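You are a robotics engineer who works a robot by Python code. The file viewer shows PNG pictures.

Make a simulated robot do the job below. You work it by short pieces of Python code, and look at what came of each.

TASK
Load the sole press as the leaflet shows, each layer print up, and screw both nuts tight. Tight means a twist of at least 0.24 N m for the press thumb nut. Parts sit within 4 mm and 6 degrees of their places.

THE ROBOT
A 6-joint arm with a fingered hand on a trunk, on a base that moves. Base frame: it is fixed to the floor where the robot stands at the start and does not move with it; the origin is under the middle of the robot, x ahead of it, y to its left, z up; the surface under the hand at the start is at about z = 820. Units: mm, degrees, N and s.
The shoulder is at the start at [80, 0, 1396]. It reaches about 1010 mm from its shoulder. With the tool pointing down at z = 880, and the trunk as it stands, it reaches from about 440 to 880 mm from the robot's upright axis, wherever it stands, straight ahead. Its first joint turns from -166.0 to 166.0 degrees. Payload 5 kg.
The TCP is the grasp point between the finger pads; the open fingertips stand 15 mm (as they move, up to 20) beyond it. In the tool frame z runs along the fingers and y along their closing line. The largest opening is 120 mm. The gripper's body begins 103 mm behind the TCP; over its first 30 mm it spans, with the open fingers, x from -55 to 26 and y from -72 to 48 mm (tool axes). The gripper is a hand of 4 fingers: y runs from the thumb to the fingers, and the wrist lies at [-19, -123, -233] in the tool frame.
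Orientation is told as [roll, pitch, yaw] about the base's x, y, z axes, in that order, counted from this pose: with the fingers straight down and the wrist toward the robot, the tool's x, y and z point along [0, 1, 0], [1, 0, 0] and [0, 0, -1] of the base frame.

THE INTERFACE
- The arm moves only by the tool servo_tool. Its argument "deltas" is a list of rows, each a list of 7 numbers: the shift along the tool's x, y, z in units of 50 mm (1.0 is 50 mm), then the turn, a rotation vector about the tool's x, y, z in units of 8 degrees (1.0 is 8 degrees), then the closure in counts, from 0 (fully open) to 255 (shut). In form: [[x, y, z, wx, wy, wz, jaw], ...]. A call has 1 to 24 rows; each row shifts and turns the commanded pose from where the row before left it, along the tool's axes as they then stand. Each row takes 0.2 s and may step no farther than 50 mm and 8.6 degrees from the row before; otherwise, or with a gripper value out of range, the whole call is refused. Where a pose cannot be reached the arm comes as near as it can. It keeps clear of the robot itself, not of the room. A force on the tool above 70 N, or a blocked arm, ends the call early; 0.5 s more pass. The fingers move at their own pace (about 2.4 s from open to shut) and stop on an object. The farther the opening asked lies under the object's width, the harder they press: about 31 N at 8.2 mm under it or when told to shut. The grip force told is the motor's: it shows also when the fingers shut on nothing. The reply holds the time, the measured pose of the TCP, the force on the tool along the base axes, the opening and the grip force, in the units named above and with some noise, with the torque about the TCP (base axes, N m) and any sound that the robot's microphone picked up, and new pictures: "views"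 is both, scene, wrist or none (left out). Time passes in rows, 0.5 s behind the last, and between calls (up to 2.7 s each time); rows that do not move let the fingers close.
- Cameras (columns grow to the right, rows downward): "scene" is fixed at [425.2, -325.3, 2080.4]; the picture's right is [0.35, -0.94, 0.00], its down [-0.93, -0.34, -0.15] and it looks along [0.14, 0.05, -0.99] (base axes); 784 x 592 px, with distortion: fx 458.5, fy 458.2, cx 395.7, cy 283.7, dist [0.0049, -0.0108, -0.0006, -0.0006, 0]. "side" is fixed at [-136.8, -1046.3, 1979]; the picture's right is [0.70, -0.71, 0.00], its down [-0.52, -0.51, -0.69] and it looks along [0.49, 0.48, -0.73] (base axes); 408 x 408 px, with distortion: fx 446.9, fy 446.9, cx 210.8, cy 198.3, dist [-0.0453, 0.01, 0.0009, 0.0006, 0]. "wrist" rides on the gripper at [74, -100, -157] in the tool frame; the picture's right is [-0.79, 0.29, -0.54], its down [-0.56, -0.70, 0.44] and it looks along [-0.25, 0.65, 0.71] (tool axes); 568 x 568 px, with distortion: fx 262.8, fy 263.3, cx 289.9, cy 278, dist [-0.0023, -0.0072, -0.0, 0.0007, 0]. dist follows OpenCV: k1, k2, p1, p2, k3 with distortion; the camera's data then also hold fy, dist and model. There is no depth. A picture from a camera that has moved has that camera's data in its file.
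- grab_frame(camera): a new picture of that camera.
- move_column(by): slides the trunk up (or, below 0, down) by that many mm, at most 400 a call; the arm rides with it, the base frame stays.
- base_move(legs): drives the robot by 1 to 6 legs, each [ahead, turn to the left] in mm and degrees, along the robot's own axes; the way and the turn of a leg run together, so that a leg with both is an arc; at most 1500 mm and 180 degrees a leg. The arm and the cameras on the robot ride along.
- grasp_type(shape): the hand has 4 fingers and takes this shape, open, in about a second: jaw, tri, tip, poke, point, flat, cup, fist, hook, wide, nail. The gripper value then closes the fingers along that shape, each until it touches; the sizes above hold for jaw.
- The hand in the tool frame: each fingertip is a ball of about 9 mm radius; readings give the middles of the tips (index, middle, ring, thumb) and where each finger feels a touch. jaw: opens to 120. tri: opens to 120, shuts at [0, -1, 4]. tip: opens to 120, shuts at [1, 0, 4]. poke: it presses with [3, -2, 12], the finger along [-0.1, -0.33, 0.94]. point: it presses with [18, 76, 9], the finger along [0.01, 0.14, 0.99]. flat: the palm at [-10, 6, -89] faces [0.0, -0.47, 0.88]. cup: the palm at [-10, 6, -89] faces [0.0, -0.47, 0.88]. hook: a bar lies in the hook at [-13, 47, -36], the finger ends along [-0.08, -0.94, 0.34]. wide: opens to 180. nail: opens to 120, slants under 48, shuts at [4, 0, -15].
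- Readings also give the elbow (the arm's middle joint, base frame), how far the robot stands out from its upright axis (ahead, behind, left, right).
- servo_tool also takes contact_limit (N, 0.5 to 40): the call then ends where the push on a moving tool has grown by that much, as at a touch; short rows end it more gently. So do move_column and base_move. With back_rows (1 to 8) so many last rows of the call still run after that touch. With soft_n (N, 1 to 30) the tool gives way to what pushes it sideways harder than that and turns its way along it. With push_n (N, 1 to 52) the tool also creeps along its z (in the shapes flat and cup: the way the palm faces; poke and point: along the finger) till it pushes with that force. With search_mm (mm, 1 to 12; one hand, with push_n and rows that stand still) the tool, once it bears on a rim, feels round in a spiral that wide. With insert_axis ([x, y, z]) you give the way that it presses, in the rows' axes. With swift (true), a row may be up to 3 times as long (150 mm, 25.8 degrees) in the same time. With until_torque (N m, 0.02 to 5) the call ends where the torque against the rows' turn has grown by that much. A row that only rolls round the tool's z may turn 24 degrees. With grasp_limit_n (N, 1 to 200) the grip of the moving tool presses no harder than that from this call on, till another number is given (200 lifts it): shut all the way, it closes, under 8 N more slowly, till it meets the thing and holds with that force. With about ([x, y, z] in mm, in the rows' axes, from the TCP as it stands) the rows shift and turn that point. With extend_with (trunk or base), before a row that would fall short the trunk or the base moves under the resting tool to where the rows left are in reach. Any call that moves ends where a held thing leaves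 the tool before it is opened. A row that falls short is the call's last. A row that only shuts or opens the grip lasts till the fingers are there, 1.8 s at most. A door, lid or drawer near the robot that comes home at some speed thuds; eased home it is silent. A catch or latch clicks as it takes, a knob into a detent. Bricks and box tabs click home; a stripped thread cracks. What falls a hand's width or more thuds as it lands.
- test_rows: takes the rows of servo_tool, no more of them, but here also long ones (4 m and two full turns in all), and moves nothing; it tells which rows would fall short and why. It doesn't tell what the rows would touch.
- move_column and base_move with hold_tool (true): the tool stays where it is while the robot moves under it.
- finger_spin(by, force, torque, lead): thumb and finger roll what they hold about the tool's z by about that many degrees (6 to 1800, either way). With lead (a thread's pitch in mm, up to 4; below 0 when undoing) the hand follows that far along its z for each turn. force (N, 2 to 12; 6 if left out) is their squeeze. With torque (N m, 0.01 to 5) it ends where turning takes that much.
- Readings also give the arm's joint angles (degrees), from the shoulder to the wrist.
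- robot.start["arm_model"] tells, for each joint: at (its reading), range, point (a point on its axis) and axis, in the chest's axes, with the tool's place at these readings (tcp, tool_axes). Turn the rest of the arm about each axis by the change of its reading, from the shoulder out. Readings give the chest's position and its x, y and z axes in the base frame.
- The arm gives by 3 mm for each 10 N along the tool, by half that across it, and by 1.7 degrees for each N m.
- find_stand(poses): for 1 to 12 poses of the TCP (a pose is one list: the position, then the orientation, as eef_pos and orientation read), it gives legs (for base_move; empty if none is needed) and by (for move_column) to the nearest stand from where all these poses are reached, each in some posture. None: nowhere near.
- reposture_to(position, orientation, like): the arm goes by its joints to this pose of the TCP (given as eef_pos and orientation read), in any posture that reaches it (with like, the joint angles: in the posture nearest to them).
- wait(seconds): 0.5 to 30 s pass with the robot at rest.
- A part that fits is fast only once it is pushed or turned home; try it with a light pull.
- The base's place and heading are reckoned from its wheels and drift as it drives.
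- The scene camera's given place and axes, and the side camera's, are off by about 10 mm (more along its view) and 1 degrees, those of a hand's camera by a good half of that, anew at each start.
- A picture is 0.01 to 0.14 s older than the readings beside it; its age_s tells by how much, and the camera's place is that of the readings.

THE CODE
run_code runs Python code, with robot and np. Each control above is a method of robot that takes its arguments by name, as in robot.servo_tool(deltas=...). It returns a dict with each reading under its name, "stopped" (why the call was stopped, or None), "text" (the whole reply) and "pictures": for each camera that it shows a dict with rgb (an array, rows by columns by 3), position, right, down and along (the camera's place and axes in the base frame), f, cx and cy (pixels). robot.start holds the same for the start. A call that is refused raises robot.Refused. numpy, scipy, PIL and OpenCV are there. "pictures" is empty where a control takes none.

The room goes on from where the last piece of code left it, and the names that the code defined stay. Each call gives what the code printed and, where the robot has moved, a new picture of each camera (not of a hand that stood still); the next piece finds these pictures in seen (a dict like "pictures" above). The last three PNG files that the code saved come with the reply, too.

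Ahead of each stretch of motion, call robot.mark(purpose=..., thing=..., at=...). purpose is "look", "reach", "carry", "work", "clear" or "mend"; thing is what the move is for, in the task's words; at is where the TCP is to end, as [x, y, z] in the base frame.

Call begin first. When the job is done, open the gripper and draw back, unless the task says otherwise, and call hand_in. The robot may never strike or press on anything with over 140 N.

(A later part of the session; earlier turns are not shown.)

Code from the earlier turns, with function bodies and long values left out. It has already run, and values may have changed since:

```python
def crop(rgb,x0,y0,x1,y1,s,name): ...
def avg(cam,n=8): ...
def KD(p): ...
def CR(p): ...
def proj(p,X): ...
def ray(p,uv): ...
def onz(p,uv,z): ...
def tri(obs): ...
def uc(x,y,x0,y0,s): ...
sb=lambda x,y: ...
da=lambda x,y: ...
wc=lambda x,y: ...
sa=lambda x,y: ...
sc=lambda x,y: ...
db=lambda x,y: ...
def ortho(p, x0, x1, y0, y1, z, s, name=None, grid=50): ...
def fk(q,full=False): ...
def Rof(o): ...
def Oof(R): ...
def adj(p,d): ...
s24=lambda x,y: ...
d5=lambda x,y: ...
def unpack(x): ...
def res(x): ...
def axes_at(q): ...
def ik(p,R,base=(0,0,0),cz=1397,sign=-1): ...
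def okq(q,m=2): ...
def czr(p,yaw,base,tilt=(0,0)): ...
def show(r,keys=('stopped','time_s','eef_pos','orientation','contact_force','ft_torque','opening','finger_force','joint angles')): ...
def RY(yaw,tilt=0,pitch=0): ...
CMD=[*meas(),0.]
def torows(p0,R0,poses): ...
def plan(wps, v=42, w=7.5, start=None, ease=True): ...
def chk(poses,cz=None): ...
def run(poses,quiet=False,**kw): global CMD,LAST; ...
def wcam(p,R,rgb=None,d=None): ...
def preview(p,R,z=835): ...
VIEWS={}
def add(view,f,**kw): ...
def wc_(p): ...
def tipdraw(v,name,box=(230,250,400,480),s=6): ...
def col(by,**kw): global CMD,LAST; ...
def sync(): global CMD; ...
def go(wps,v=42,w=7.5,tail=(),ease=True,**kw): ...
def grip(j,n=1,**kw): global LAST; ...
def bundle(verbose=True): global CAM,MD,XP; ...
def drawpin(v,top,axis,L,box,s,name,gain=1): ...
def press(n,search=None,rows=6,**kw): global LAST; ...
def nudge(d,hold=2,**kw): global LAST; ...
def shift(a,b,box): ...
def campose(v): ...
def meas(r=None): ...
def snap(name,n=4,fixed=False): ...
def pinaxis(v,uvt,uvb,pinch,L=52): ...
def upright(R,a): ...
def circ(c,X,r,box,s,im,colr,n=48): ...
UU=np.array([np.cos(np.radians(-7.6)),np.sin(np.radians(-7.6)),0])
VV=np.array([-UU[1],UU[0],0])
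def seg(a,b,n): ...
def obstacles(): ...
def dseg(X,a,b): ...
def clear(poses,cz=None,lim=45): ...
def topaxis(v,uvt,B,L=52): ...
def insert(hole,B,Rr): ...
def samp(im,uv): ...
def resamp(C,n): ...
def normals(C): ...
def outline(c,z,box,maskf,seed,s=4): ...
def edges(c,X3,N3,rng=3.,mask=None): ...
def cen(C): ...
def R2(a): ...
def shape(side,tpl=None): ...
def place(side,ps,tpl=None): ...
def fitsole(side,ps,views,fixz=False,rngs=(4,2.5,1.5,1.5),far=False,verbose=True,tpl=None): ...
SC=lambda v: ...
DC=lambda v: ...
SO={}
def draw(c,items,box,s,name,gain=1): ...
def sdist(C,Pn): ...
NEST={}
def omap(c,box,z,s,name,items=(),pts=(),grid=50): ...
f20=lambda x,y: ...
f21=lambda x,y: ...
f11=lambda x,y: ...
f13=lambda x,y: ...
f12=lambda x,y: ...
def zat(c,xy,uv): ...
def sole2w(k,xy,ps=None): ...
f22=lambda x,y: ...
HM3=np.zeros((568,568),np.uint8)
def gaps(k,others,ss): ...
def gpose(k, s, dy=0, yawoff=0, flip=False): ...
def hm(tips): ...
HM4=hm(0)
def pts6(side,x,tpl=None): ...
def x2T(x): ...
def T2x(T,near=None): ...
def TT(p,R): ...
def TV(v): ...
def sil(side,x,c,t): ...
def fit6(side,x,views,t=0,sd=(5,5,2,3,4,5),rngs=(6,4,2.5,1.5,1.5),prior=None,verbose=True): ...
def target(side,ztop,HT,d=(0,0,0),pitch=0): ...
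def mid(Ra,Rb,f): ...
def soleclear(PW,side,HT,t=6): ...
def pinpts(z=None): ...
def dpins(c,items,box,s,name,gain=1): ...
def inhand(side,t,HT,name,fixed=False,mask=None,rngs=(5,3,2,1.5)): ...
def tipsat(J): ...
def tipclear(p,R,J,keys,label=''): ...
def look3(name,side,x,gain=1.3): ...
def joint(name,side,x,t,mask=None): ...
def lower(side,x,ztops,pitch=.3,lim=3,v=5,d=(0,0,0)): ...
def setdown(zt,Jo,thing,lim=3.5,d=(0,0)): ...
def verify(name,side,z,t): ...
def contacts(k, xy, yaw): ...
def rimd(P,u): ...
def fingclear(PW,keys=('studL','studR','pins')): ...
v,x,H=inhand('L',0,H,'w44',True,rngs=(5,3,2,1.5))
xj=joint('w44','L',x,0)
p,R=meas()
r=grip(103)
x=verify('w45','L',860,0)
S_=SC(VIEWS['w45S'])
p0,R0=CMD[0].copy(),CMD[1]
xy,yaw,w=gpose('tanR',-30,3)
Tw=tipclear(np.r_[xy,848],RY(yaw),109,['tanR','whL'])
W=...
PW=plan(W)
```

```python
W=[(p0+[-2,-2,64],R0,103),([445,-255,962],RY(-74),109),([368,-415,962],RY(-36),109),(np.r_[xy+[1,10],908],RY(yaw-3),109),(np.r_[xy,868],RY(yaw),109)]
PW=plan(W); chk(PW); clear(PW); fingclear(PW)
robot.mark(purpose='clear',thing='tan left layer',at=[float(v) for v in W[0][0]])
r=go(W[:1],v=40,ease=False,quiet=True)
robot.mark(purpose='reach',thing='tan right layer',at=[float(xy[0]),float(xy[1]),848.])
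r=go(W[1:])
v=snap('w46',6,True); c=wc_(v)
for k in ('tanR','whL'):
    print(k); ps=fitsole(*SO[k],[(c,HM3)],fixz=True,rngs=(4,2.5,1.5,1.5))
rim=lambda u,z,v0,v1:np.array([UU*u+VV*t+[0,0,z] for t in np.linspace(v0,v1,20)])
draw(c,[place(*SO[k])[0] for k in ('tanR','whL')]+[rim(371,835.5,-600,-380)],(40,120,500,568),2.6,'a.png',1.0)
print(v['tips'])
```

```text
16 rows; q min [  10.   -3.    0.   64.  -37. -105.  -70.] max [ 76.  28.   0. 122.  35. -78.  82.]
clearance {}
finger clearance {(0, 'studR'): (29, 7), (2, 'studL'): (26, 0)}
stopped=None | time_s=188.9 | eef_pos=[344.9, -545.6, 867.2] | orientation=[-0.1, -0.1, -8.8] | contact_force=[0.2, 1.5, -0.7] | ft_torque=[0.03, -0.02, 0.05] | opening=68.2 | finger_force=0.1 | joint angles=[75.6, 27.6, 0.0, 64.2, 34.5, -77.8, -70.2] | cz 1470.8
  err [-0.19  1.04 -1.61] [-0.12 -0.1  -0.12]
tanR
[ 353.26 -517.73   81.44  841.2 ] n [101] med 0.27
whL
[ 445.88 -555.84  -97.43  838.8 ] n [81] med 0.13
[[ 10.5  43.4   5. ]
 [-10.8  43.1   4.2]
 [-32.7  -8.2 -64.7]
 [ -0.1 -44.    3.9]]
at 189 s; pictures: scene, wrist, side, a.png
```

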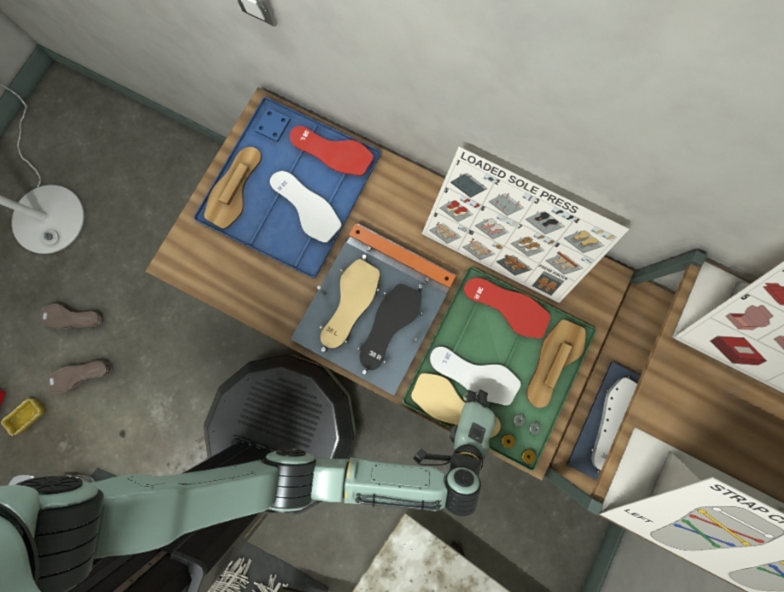

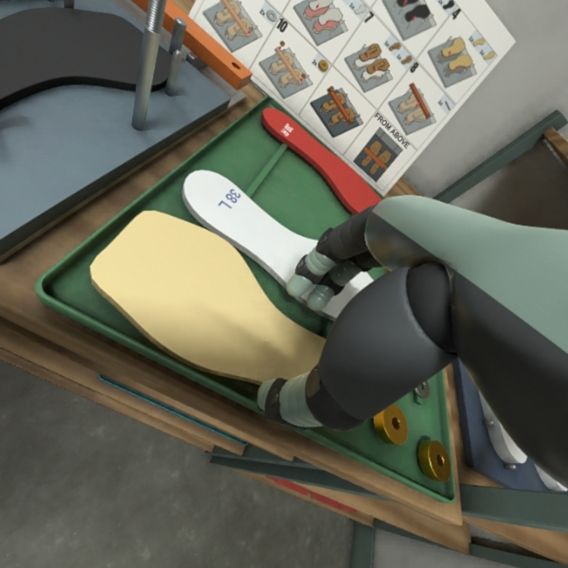

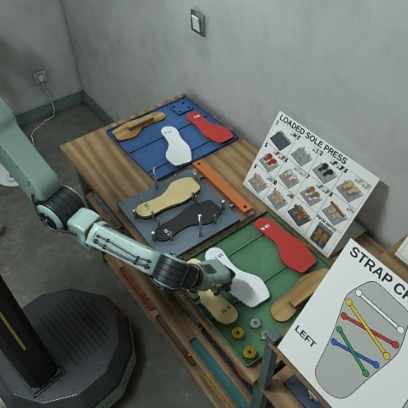

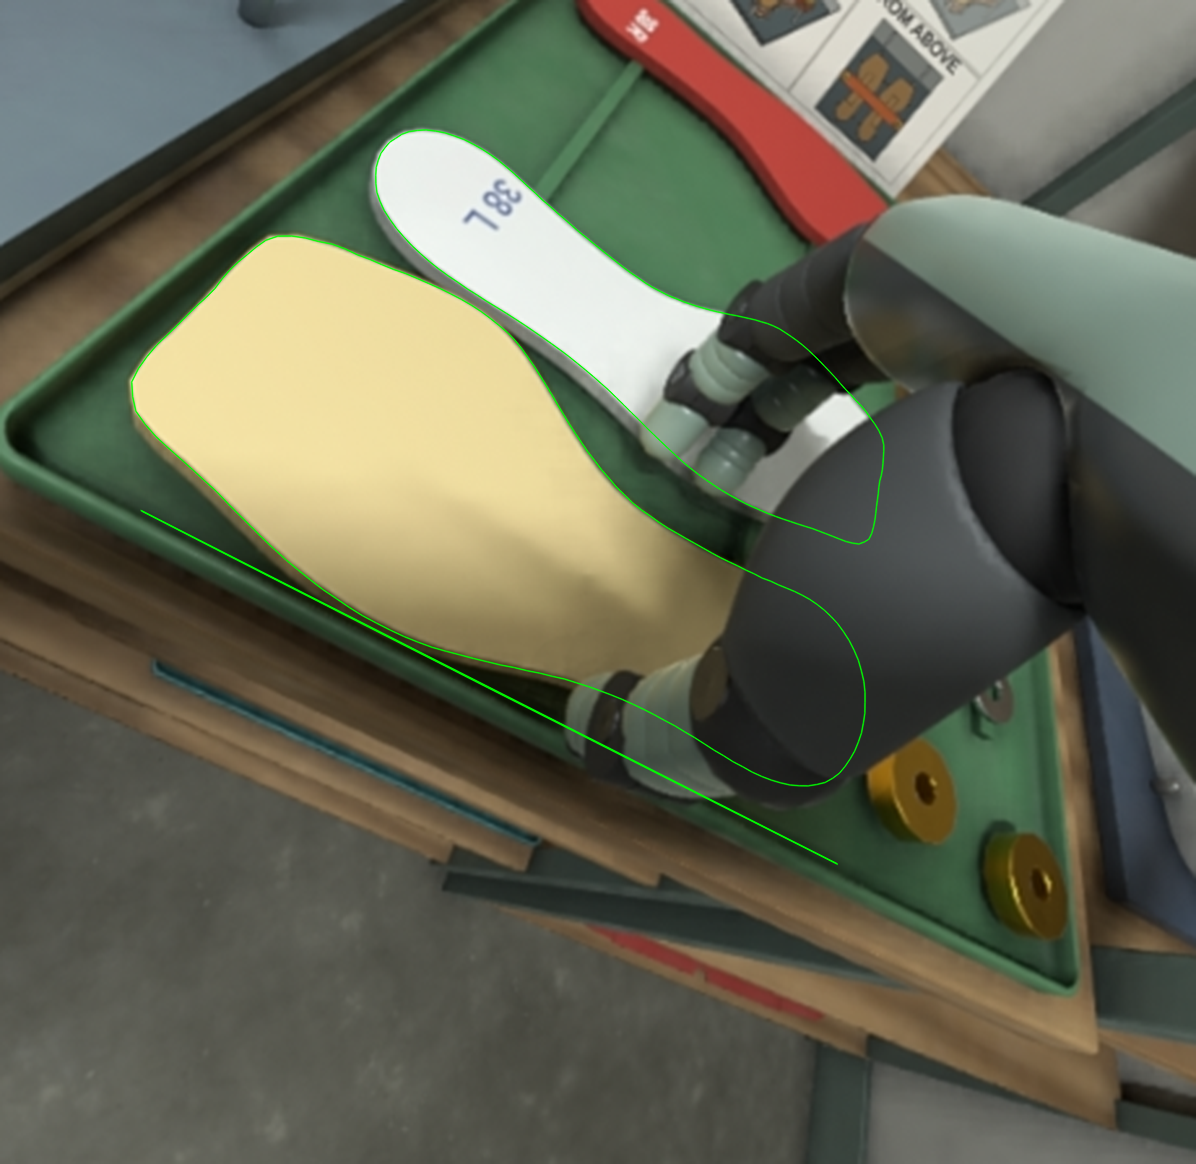

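```python
SO['tanR']=('R',np.array([353.1,-517.8,81.4,841.2]))
xy,yaw,w=gpose('tanR',-30,3); R=RY(yaw); e=R[:,1]; A=np.r_[xy,848.3]
r=go([(np.r_[xy,858],R,109),(A,R,109)],v=5.5,ease=False,contact_limit=3); print(r.get('touch'))
if not r['stopped']:
    robot.mark(purpose='work',thing='tan right layer (slid off the tray rim)',at=[float(v) for v in A+8.5*e-[0,0,7]])
    r=run([(A+4*e,R,109),(A+8*e-[0,0,.5],R,109),(A+10.5*e-[0,0,2],R,109),(A+9.5*e-[0,0,4.5],R,109),(A+8.8*e-[0,0,7.3],R,109)],contact_limit=6); print(r.get('touch'))
v=snap('w47',6,False); c=wc_(v)
ps=fitsole('R',SO['tanR'][1]+[5,0,1,0],[(c,HM3)],fixz=True,rngs=(6,4,2.5,1.5,1.5)); SO['tanR']=('R',ps)
Tw=tipclear(v['eef'],v['R'],109,['tanR']); print(Tw,rimd(Tw[2],367))
```

```text
stopped=None | time_s=190.2 | eef_pos=[343.6, -547.9, 850.4] | orientation=[-0.1, 0.0, -8.2] | contact_force=[-0.1, -0.1, 1.0] | ft_torque=[-0.02, -0.03, 0.02] | opening=68.3 | finger_force=0.0 | joint angles=[75.6, 28.3, 0.0, 60.3, 35.0, -75.4, -72.5] | cz 1470.8
  err [-0.29 -0.01  2.26] [-0.06 -0.01  0.34]
None
stopped=stopped in row 5: the force on the tool changed by as much as was asked; the commanded pose now lies on the row's line, as far along as the tool got | time_s=191.8 | eef_pos=[354.6, -548.8, 850.5] | orientation=[-0.2, 0.1, -8.2] | contact_force=[-2.3, -0.4, 1.9] | ft_torque=[0.03, 0.01, -0.03] | opening=69.0 | finger_force=0.1 | joint angles=[74.7, 29.2, 0.0, 58.8, 34.8, -74.3, -72.1] | cz 1470.0
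  err [ 0.18 -1.64  9.29] [-0.25  0.03  0.32]
[None, [-12.9, 47.9, 12.1], None, [0.7, -38.4, 9.8]]
[ 355.   -517.92   81.8   841.2 ] n [96] med 0.17
 {'tanR': [22.0, 22.9, 5.1]}
[[ 398.34 -545.85  845.55]
 [ 394.17 -567.57  845.55]
 [ 309.57 -543.34  847.08]] [11.7]
at 192 s; pictures: scene, wrist, side
```

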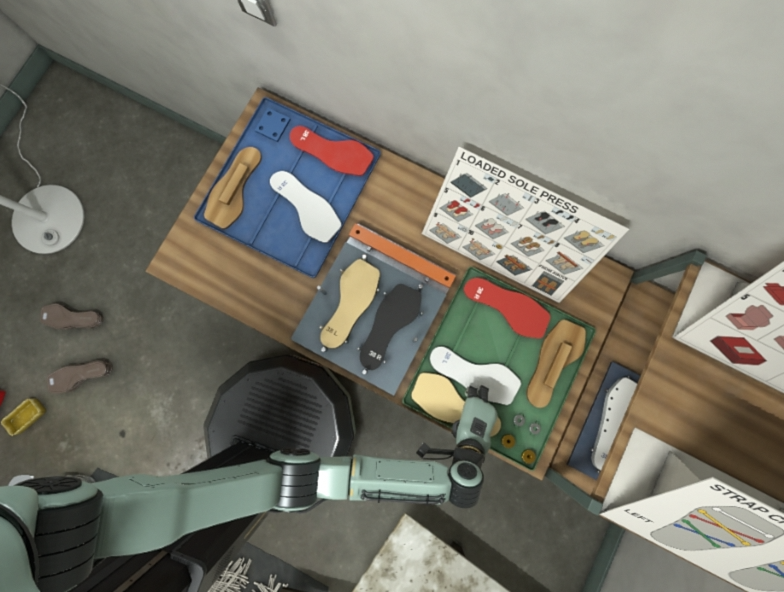

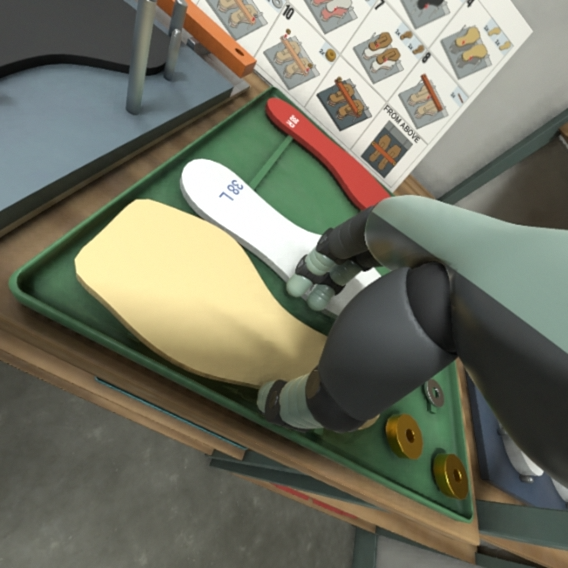

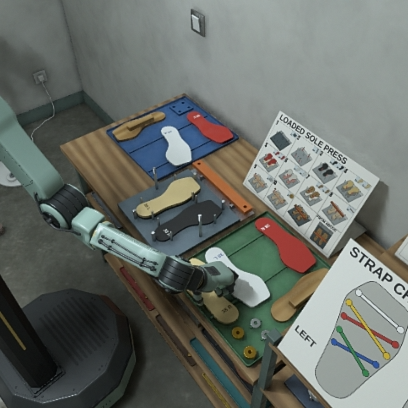

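```python
robot.mark(purpose='mend',thing='tan right layer',at=[349.,-548.,845.])
sync(); P=CMD[0].copy()
r=run([(P-3.5*e+[0,0,.3],R,118),(np.r_[(P-7.2*e)[:2],848.5],R,118),(np.r_[(P-7.2*e)[:2],844.8],R,118)],contact_limit=4); print(r.get('touch'))
v=snap('w48',6,False); c=wc_(v)
ps=fitsole('R',SO['tanR'][1],[(c,HM3)],fixz=True,rngs=(4,2.5,1.5,1.5)); SO['tanR']=('R',ps)
Tw=tipclear(v['eef'],v['R'],118,['tanR']); print(Tw,rimd(Tw[2],367),r['fingertips'])
```

```text
stopped=stopped in row 3: the force on the tool changed by as much as was asked; the commanded pose now lies on the row's line, as far along as the tool got | time_s=193.2 | eef_pos=[348.9, -548.3, 845.3] | orientation=[0.0, 0.1, -8.7] | contact_force=[1.3, 0.0, 1.4] | ft_torque=[0.01, 0.03, -0.04] | opening=63.9 | finger_force=0.0 | joint angles=[75.2, 28.7, 0.0, 59.1, 34.8, -74.1, -72.2] | cz 1470.7
  err [3.32 0.31 1.61] [-0.07  0.1   0.  ]
[None, None, None, [4.6, -44.9, 8.7]]
[ 357.45 -517.15   82.19  841.2 ] n [97] med 0.2
 {'tanR': [14.2, 14.1, 9.4]}
[[ 392.47 -544.38  841.62]
 [ 388.17 -566.08  841.56]
 [ 307.9  -542.01  843.27]] [9.9] [[10.7, 41.7, 5.3], [-9.7, 40.9, 5.7], [-32.7, -8.2, -64.7], [-0.6, -41.7, 3.1]]
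at 193 s; pictures: scene, wrist, side
```

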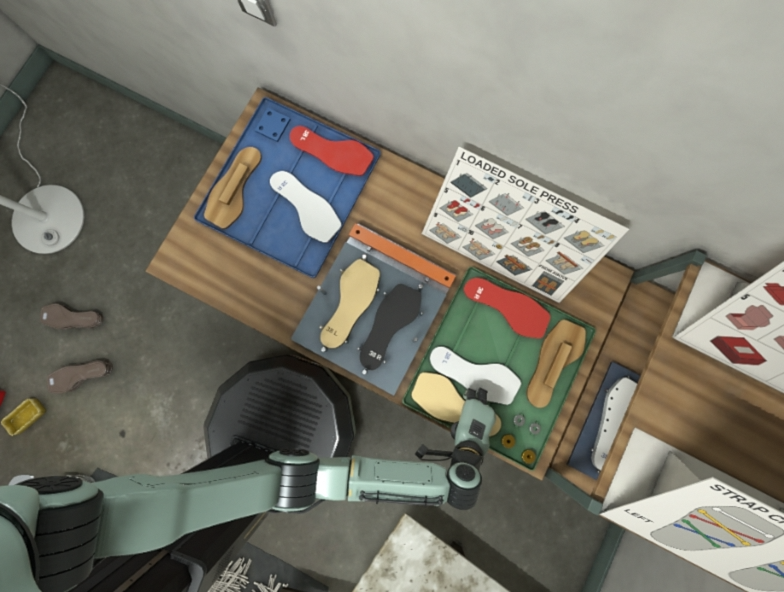

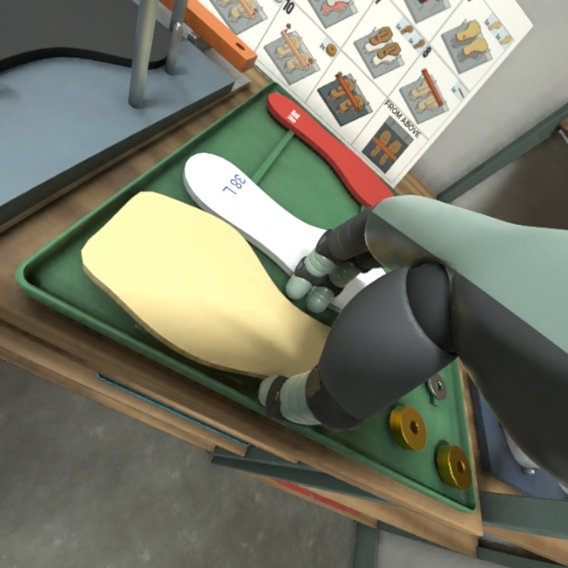

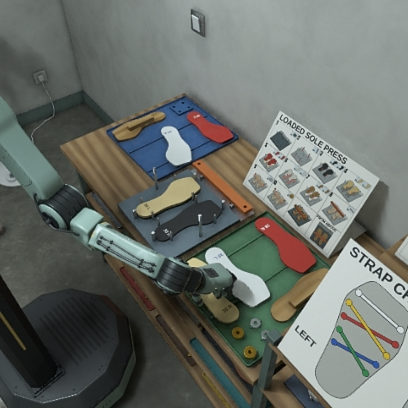

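```python
robot.mark(purpose='work',thing='tan right layer (slid off the tray rim)',at=[355.,-549.,841.])
sync(); P=CMD[0].copy(); print(P)
r=run([(P+3.5*e,R,118),(P+7.5*e-[0,0,1],R,118),(np.r_[(P+7*e)[:2],843],R,118),(np.r_[(P+6*e)[:2],840.6],R,118)],contact_limit=7); print(r.get('touch'))
v=snap('w49',6,False); c=wc_(v)
ps=fitsole('R',SO['tanR'][1]+[4,0,0,0],[(c,HM3)],fixz=True,rngs=(5,4,2.5,1.5,1.5)); SO['tanR']=('R',ps)
Tw=tipclear(v['eef'],v['R'],118,['tanR']); print(Tw,rimd(Tw[2],367),r['fingertips'])
```

```text
[ 349.95 -548.46  846.41]
stopped=stopped in row 4: the force on the tool changed by as much as was asked; the commanded pose now lies on the row's line, as far along as the tool got | time_s=194.6 | eef_pos=[356.1, -550.6, 844.9] | orientation=[0.1, -0.4, -8.8] | contact_force=[-1.7, -0.5, -0.1] | ft_torque=[0.0, -0.07, -0.03] | opening=64.1 | finger_force=0.0 | joint angles=[74.8, 29.2, 0.0, 57.8, 35.4, -73.3, -72.3] | cz 1470.3
  err [-0.67  1.72  4.76] [ 0.03 -0.49 -0.1 ]
[None, [-12.4, 49.8, 8.4], None, [1.9, -33.5, 5.0]]
[ 362.83 -515.2    83.95  841.2 ] n [97] med 0.22
 {'tanR': [14.3, 12.7, 10.1]}
[[ 397.9  -543.81  841.12]
 [ 393.57 -565.5   840.97]
 [ 313.32 -541.29  841.9 ]] [15.2] [[10.7, 41.7, 5.3], [-11.2, 39.5, 3.5], [-32.7, -8.2, -64.7], [-0.6, -42.0, 4.3]]
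at 195 s; pictures: scene, wrist, side
```

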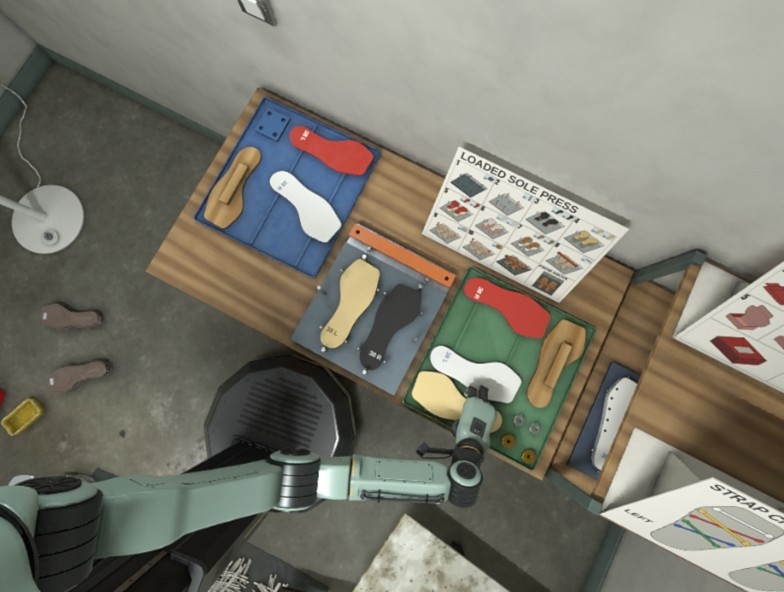

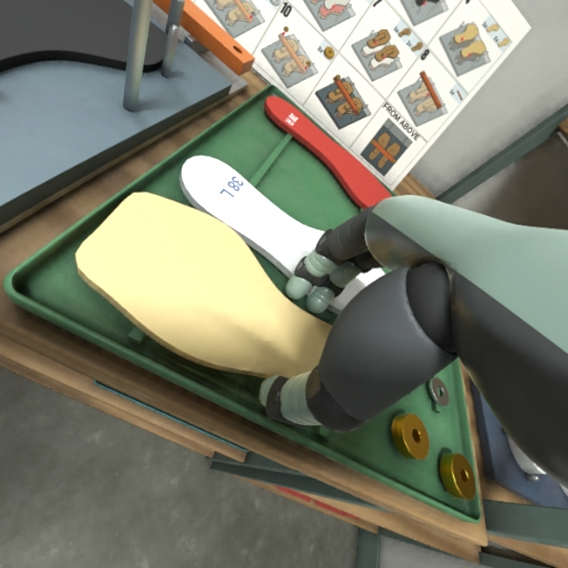

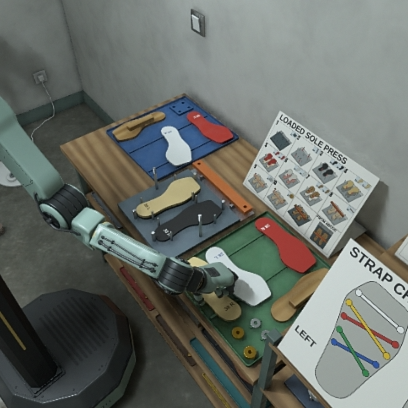

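```python
robot.mark(purpose='reach',thing='tan right layer',at=[353.5,-549.5,841.])
r=nudge(-2.6*e,hold=0); print(r.get('touch'))
p,_=meas(); r=col(841.0-(p[2]+r['eef_pos'][2])/2,contact_limit=6); print(r.get('touch'))
v=snap('w50',6,False); c=wc_(v)
ps=fitsole('R',SO['tanR'][1],[(c,HM3)],fixz=True,rngs=(4,2.5,1.5,1.5)); SO['tanR']=('R',ps)
Tw=tipclear(v['eef'],v['R'],118,['tanR']); print(Tw,rimd(Tw[2],367),r['fingertips'])
```

```text
stopped=None | time_s=195.5 | eef_pos=[355.2, -548.7, 845.1] | orientation=[0.1, -0.5, -8.8] | contact_force=[-0.3, -1.4, 1.4] | ft_torque=[-0.06, -0.06, -0.03] | opening=64.1 | finger_force=0.1 | joint angles=[75.0, 29.0, 0.0, 58.1, 35.5, -73.5, -72.4] | cz 1470.4
  moved [-1.25 -0.77 -1.5 ] mean force None
[None, [-12.1, 51.5, 7.8], None, None]
stopped=None | time_s=196.3 | eef_pos=[353.0, -548.0, 843.5] | orientation=[0.1, -0.6, -8.6] | contact_force=[-1.1, 0.0, 2.7] | ft_torque=[-0.05, -0.11, -0.01] | opening=64.1 | finger_force=0.0 | joint angles=[75.0, 29.0, 0.0, 58.2, 35.6, -73.6, -72.5] | cz 1466.1
  err [-0.9  -0.02  3.67]
[None, [-11.9, 53.0, 5.9], None, None]
[ 363.12 -516.06   83.95  841.2 ] n [91] med 0.32
 {'tanR': [11.9, 10.3, 12.5]}
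[[ 395.75 -544.57  839.84]
 [ 391.44 -566.27  839.68]
 [ 311.17 -542.12  840.47]] [13.1] [[10.7, 41.7, 5.3], [-11.0, 41.2, 4.4], [-32.7, -8.2, -64.7], [0.5, -42.2, 2.6]]
at 196 s; pictures: scene, wrist, side
```

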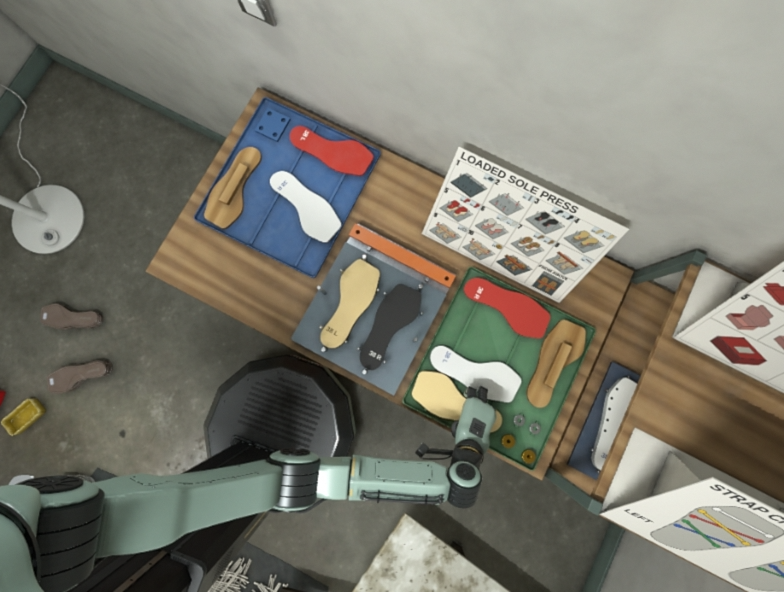

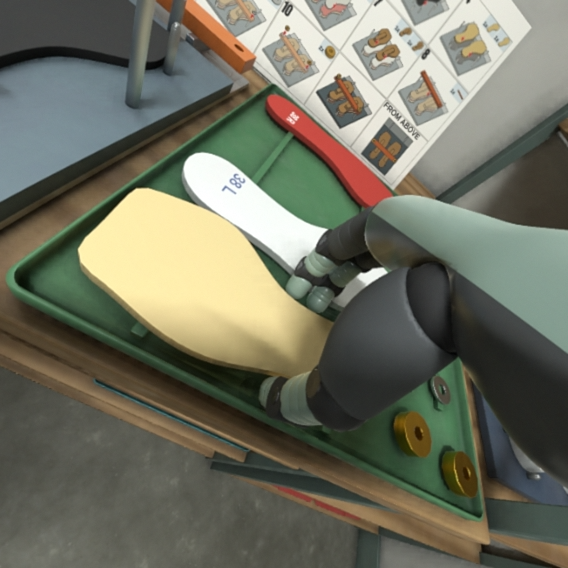

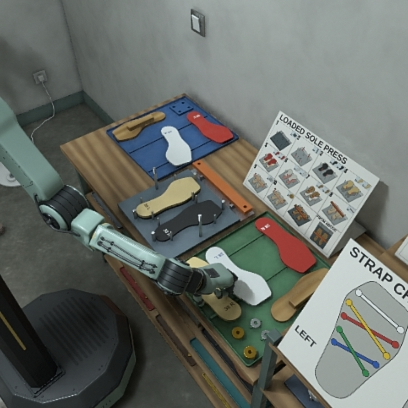

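```python
ps=SO['tanR'][1]; x=fit6('R',[ps[0],ps[1],841.5,0,0,ps[2]],[(wc_(v),HM3)],t=0,sd=(5,5,5,1,1,5),rngs=(3,2,1.5)); print(T2x(np.linalg.inv(TV(v))@x2T(x)))
r=robot.servo_tool(deltas=[[0,-0.6/50,0,0,0,0,127.],[0,0,0,0,0,0,127.]]); LAST=r; CMD[2]=127; show(r); print(r.get('touch'),r['fingertips'])
v=snap('w51',6,False)
x=fit6('R',x,[(wc_(v),HM3)],t=0,sd=(5,5,5,1,1,5),rngs=(4,3,2,1.5)); print(v['eef'],T2x(np.linalg.inv(TV(v))@x2T(x)))
```

```text
[ 363.08 -516.5   841.5    -0.25   -0.49   84.34] n [91] med 0.16
[  33.24    4.93    2.73 -179.67    0.39   -2.99]
stopped=None | time_s=197.2 | eef_pos=[352.6, -548.7, 840.8] | orientation=[0.1, -0.4, -8.8] | contact_force=[0.8, -0.8, 0.0] | ft_torque=[0.01, -0.03, 0.01] | opening=60.2 | finger_force=0.1 | joint angles=[75.0, 29.1, 0.0, 57.8, 35.4, -73.4, -72.5] | cz 1466.3
[None, [-12.1, 47.0, 4.4], None, None] [[10.6, 39.0, 5.5], [-10.3, 38.8, 4.4], [-33.3, -7.8, -66.1], [0.1, -40.2, 2.6]]
[ 363.9  -516.77  840.91   -0.32   -0.45   84.28] n [91] med 0.14
[ 353.87 -549.06  841.98] [  33.44    4.97    1.15 -179.96    0.39   -3.06]
at 197 s; pictures: scene, wrist, side
```

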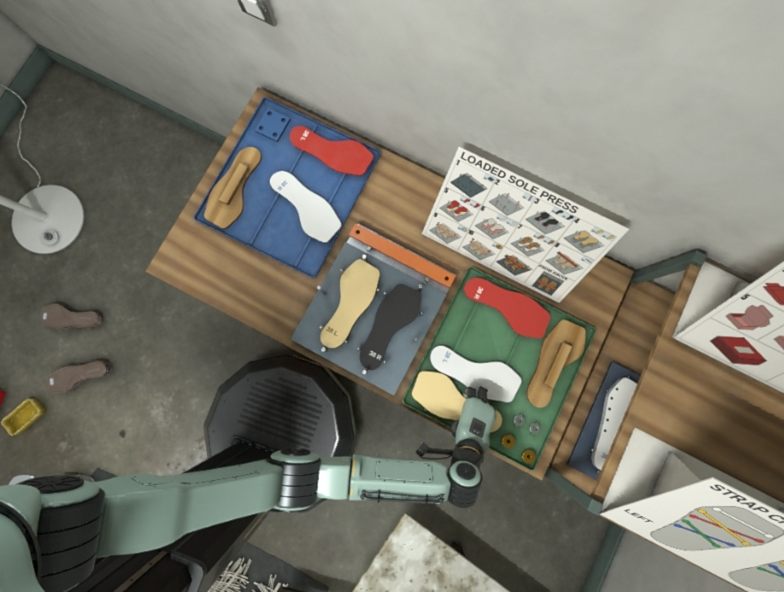

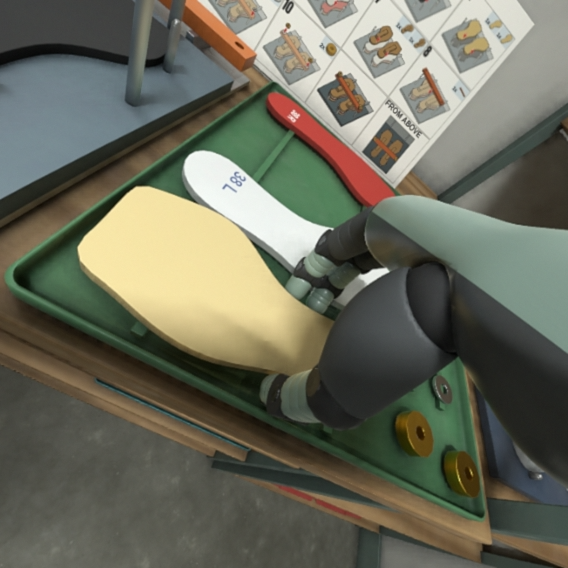

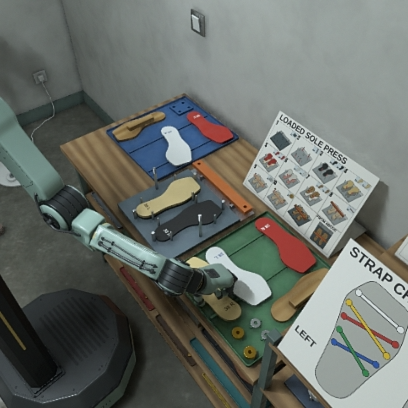

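```python
HT=np.linalg.inv(TV(v))@x2T(x)
r=grip(255,1,grasp_limit_n=20)
robot.mark(purpose='carry',thing='tan right layer',at=[470.,-290.,861.])
sync(); p0,R0=CMD[0].copy(),CMD[1]
r=run([(p0,R0,255),(p0-1.5*e+[0,0,4],R0,255),(p0-2*e+[0,0,17],R0,255),(p0-2*e+[0,0,40],R0,255)]); print(r.get('touch'),r['fingertips'])
v,x,H=inhand('R',0,HT,'w52',rngs=(8,5,3,2,1.5))
draw(wc_(v),[pts6('R',x)[0]],(0,120,460,568),2.6,'a.png',1.0)
HT=H; sync(); p0,R0=CMD[0].copy(),CMD[1]
pT,RT=target('R',908,HT,pitch=-0.7); print(pT,Oof(RT))
W=[(p0+[0,8,80],RY(-16),255),([400,-440,988],RY(-52),255),(np.r_[pT[:2]+[-5,-8],980],mid(RY(-52),RT,.93),255),(np.r_[pT[:2],945],RT,255),(pT,RT,255)]
PW=plan(W,v=36,w=6.5); chk(PW); clear(PW); soleclear(PW,'R',HT,10); fingclear([(p,R,125) for p,R,j in PW])
```

```text
stopped=None | time_s=198.3 | eef_pos=[352.6, -548.6, 840.4] | orientation=[0.1, -0.3, -8.7] | contact_force=[-0.4, -0.5, 0.2] | ft_torque=[0.02, -0.03, 0.05] | opening=55.2 | finger_force=19.4 | joint angles=[75.0, 29.1, 0.0, 57.7, 35.5, -73.4, -72.6] | cz 1466.3
  tips [[10.5, 37.6, 5.1], [-10.7, 37.7, 4.8], [-32.5, -8.1, -71.0], [-1.0, -36.9, 2.4]] {'touch': [[12.2, 31.0, 5.0], [-11.6, 30.6, 4.0], None, [1.5, -31.3, 2.6]]}
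stopped=None | time_s=199.6 | eef_pos=[349.0, -546.0, 881.9] | orientation=[0.0, -0.1, -8.8] | contact_force=[-0.2, 0.0, -1.4] | ft_torque=[-0.01, 0.0, 0.01] | opening=54.7 | finger_force=20.5 | joint angles=[75.2, 27.9, 0.0, 66.7, 34.2, -79.9, -68.0] | cz 1466.3
  err [-1.33  1.55  1.14] [ 0.03  0.14 -0.09]
[[12.2, 30.5, 5.1], [-11.8, 29.5, 3.7], None, [2.0, -31.3, 3.1]] [[10.5, 37.6, 5.1], [-11.1, 35.9, 3.9], [-33.4, -5.6, -77.8], [0.1, -36.5, 3.0]]
[ 360.92 -514.47  880.61   -0.33    1.94   83.1 ] n [85] med 0.16
  off nest [-142.78 -220.02   92.28] in hand [ 33.87   5.31   2.17 179.89  -2.03  -1.88]
[ 471.42 -282.74  908.58] [   2.72    0.2  -101.05]
18 rows; q min [  23.    6.    0.   71.  -36. -103.  -65.] max [ 75.  27.   0. 117.  34. -82.  71.]
clearance {}
sole clearance {'studR': (26, 5), 'pins': (13, 17)}
finger clearance {(0, 'studR'): (24, 12)}
at 200 s; pictures: scene, wrist, side, a.png
```

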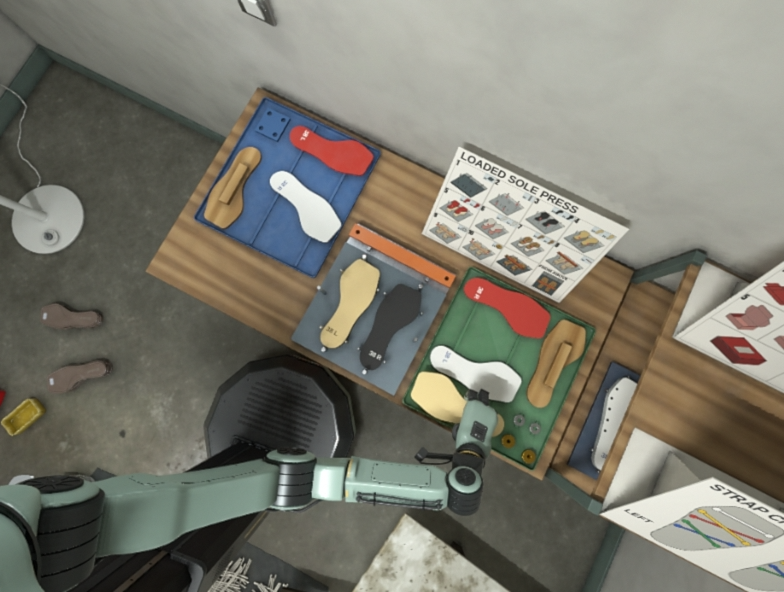

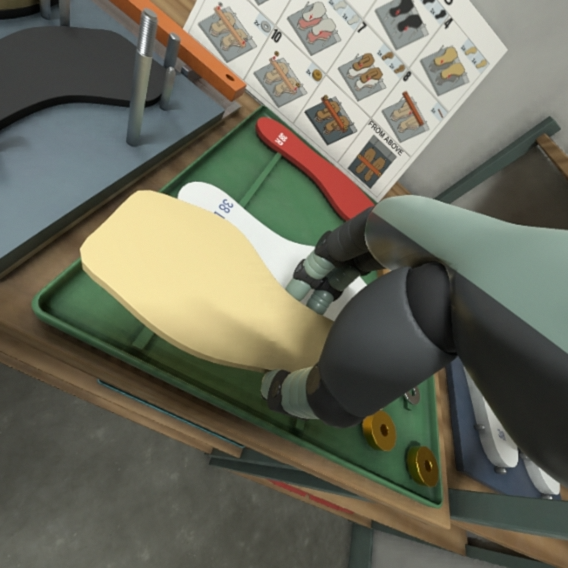

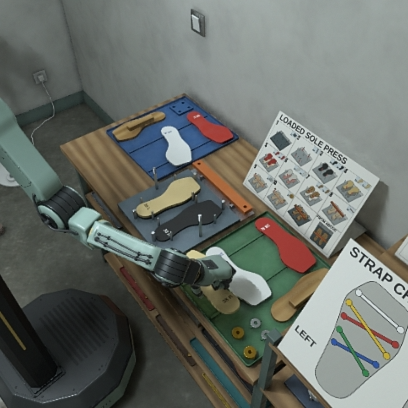

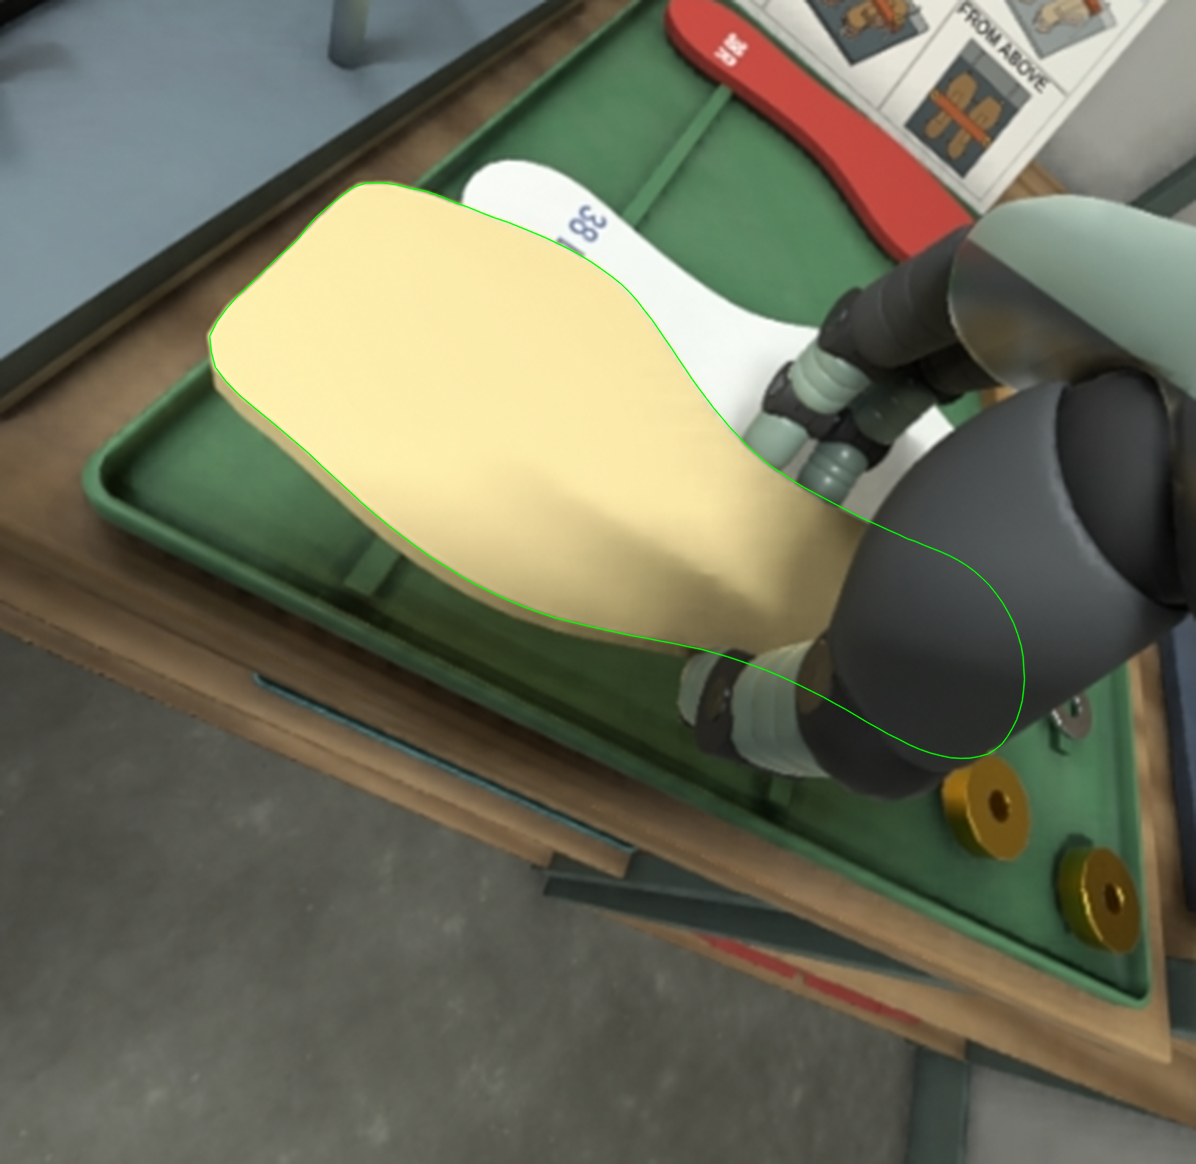

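```python
r=run(PW); print(r.get('touch'))
v,x,H=inhand('R',0,HT,'w53',True,rngs=(8,5,3,2,1.5)); xj=joint('w53','R',x,0)
dpins(wc_(VIEWS['w53']),[pts6('R',xj)[0]],(0,100,480,568),2.2,'a.png',1.0)
```

```text
stopped=None | time_s=203.7 | eef_pos=[473.2, -283.5, 906.6] | orientation=[2.6, 0.4, -101.1] | contact_force=[-0.7, -0.3, -1.1] | ft_torque=[0.03, 0.05, 0.01] | opening=54.4 | finger_force=20.1 | joint angles=[22.2, 6.3, 0.0, 102.4, -35.6, -96.5, 71.6] | cz 1467.4
  err [ 1.89 -0.81 -1.48] [0.15 0.18 0.06]
[[11.6, 31.5, 5.5], [-12.1, 30.2, 5.0], None, [0.3, -31.0, 3.2]]
[ 506.15 -292.47  906.74   -2.43   -0.13   -8.99] n [83] med 0.15
  off nest [2.44 1.98 0.19] in hand [ 33.9    2.51   1.84 177.33  -2.4   -2.  ]
off nest: joint [1.71 1.02 0.93] scene [ 1.84 -0.29  0.41] z,roll,pitch [904.56  -3.12  -1.37]
at 204 s; pictures: scene, wrist, side, a.png
```

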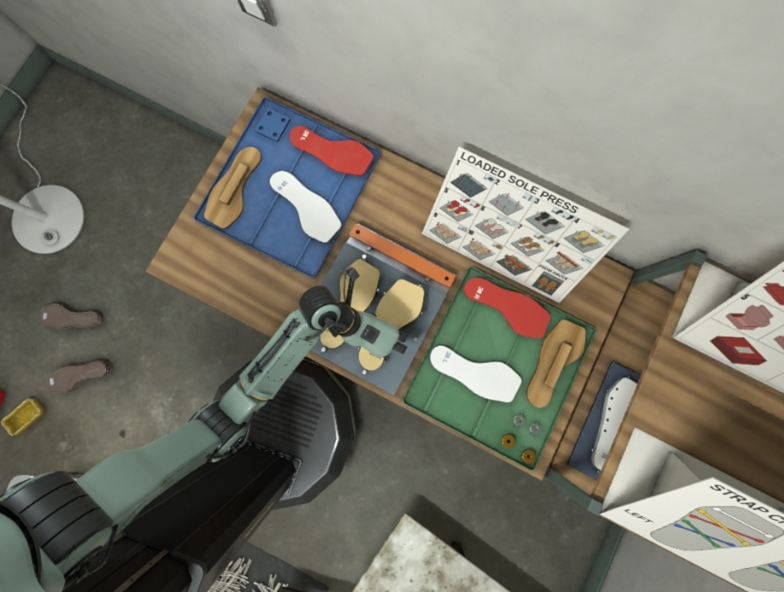

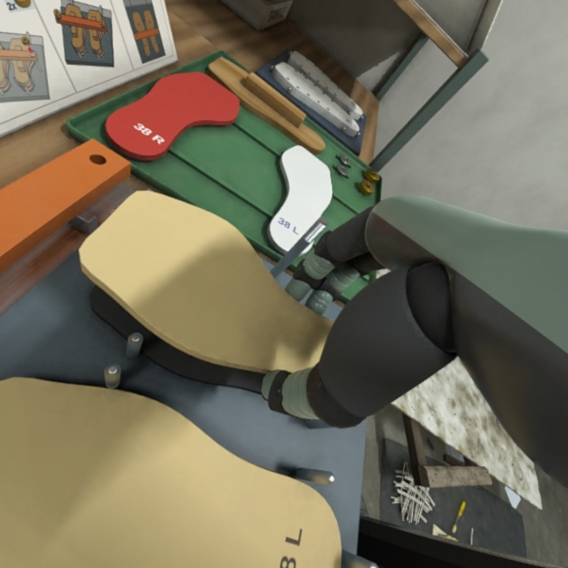

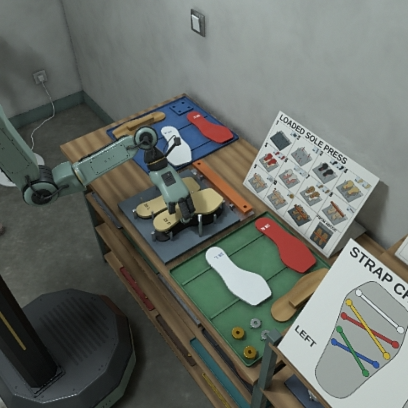

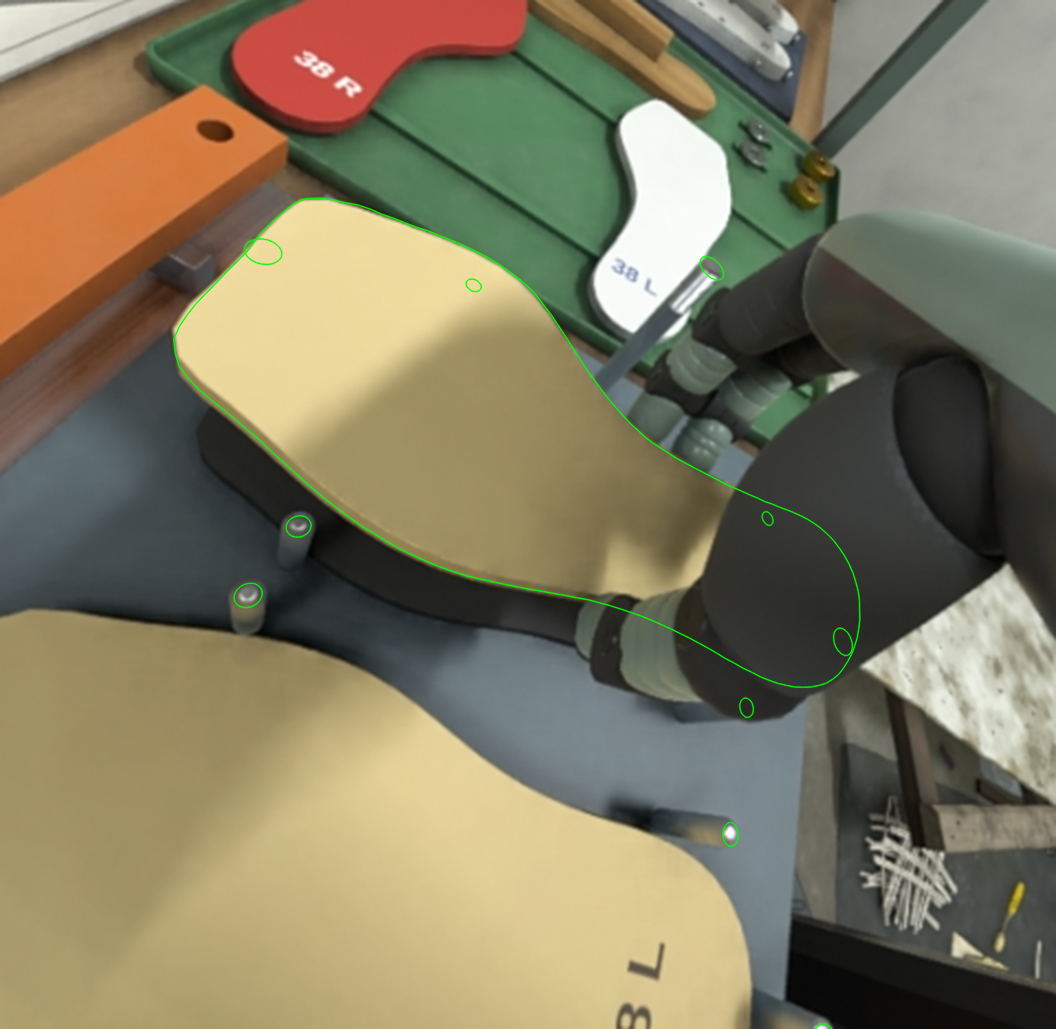

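```python
v=VIEWS['w53']
xa=fit6('R',T2x(TV(v)@HT),[(wc_(v),HM4)],t=9.5,rngs=(4,3,2,1.5)); print(xa[[0,1,5]]-NEST['R'],T2x(np.linalg.inv(TV(v))@x2T(xa)))
xb=joint('w53','R',xa,9.5)
def pbot(side,x,t): X,_=pts6(side,x); return X-t*x2T(x)[:3,2]
dpins(wc_(v),[pts6('R',xb)[0],pbot('R',xb,9.5)],(50,160,360,440),3.6,'a.png',1.0)
dpins(SC(VIEWS['w53S']),[pts6('R',xb)[0]],(295,240,445,390),7,'b.png',1.)
```

```text
[ 505.65 -294.89  905.94    0.22   -0.86   -8.78] n [84] med 0.15
[ 1.95 -0.44  0.4 ] [  33.84    4.98    2.62 -180.     -1.67   -2.22]
off nest: joint [ 1.9  -0.17  0.37] scene [ 1.93 -0.42  0.43] z,roll,pitch [906.84   0.54  -0.53]
at 204 s; pictures: a.png, b.png
```

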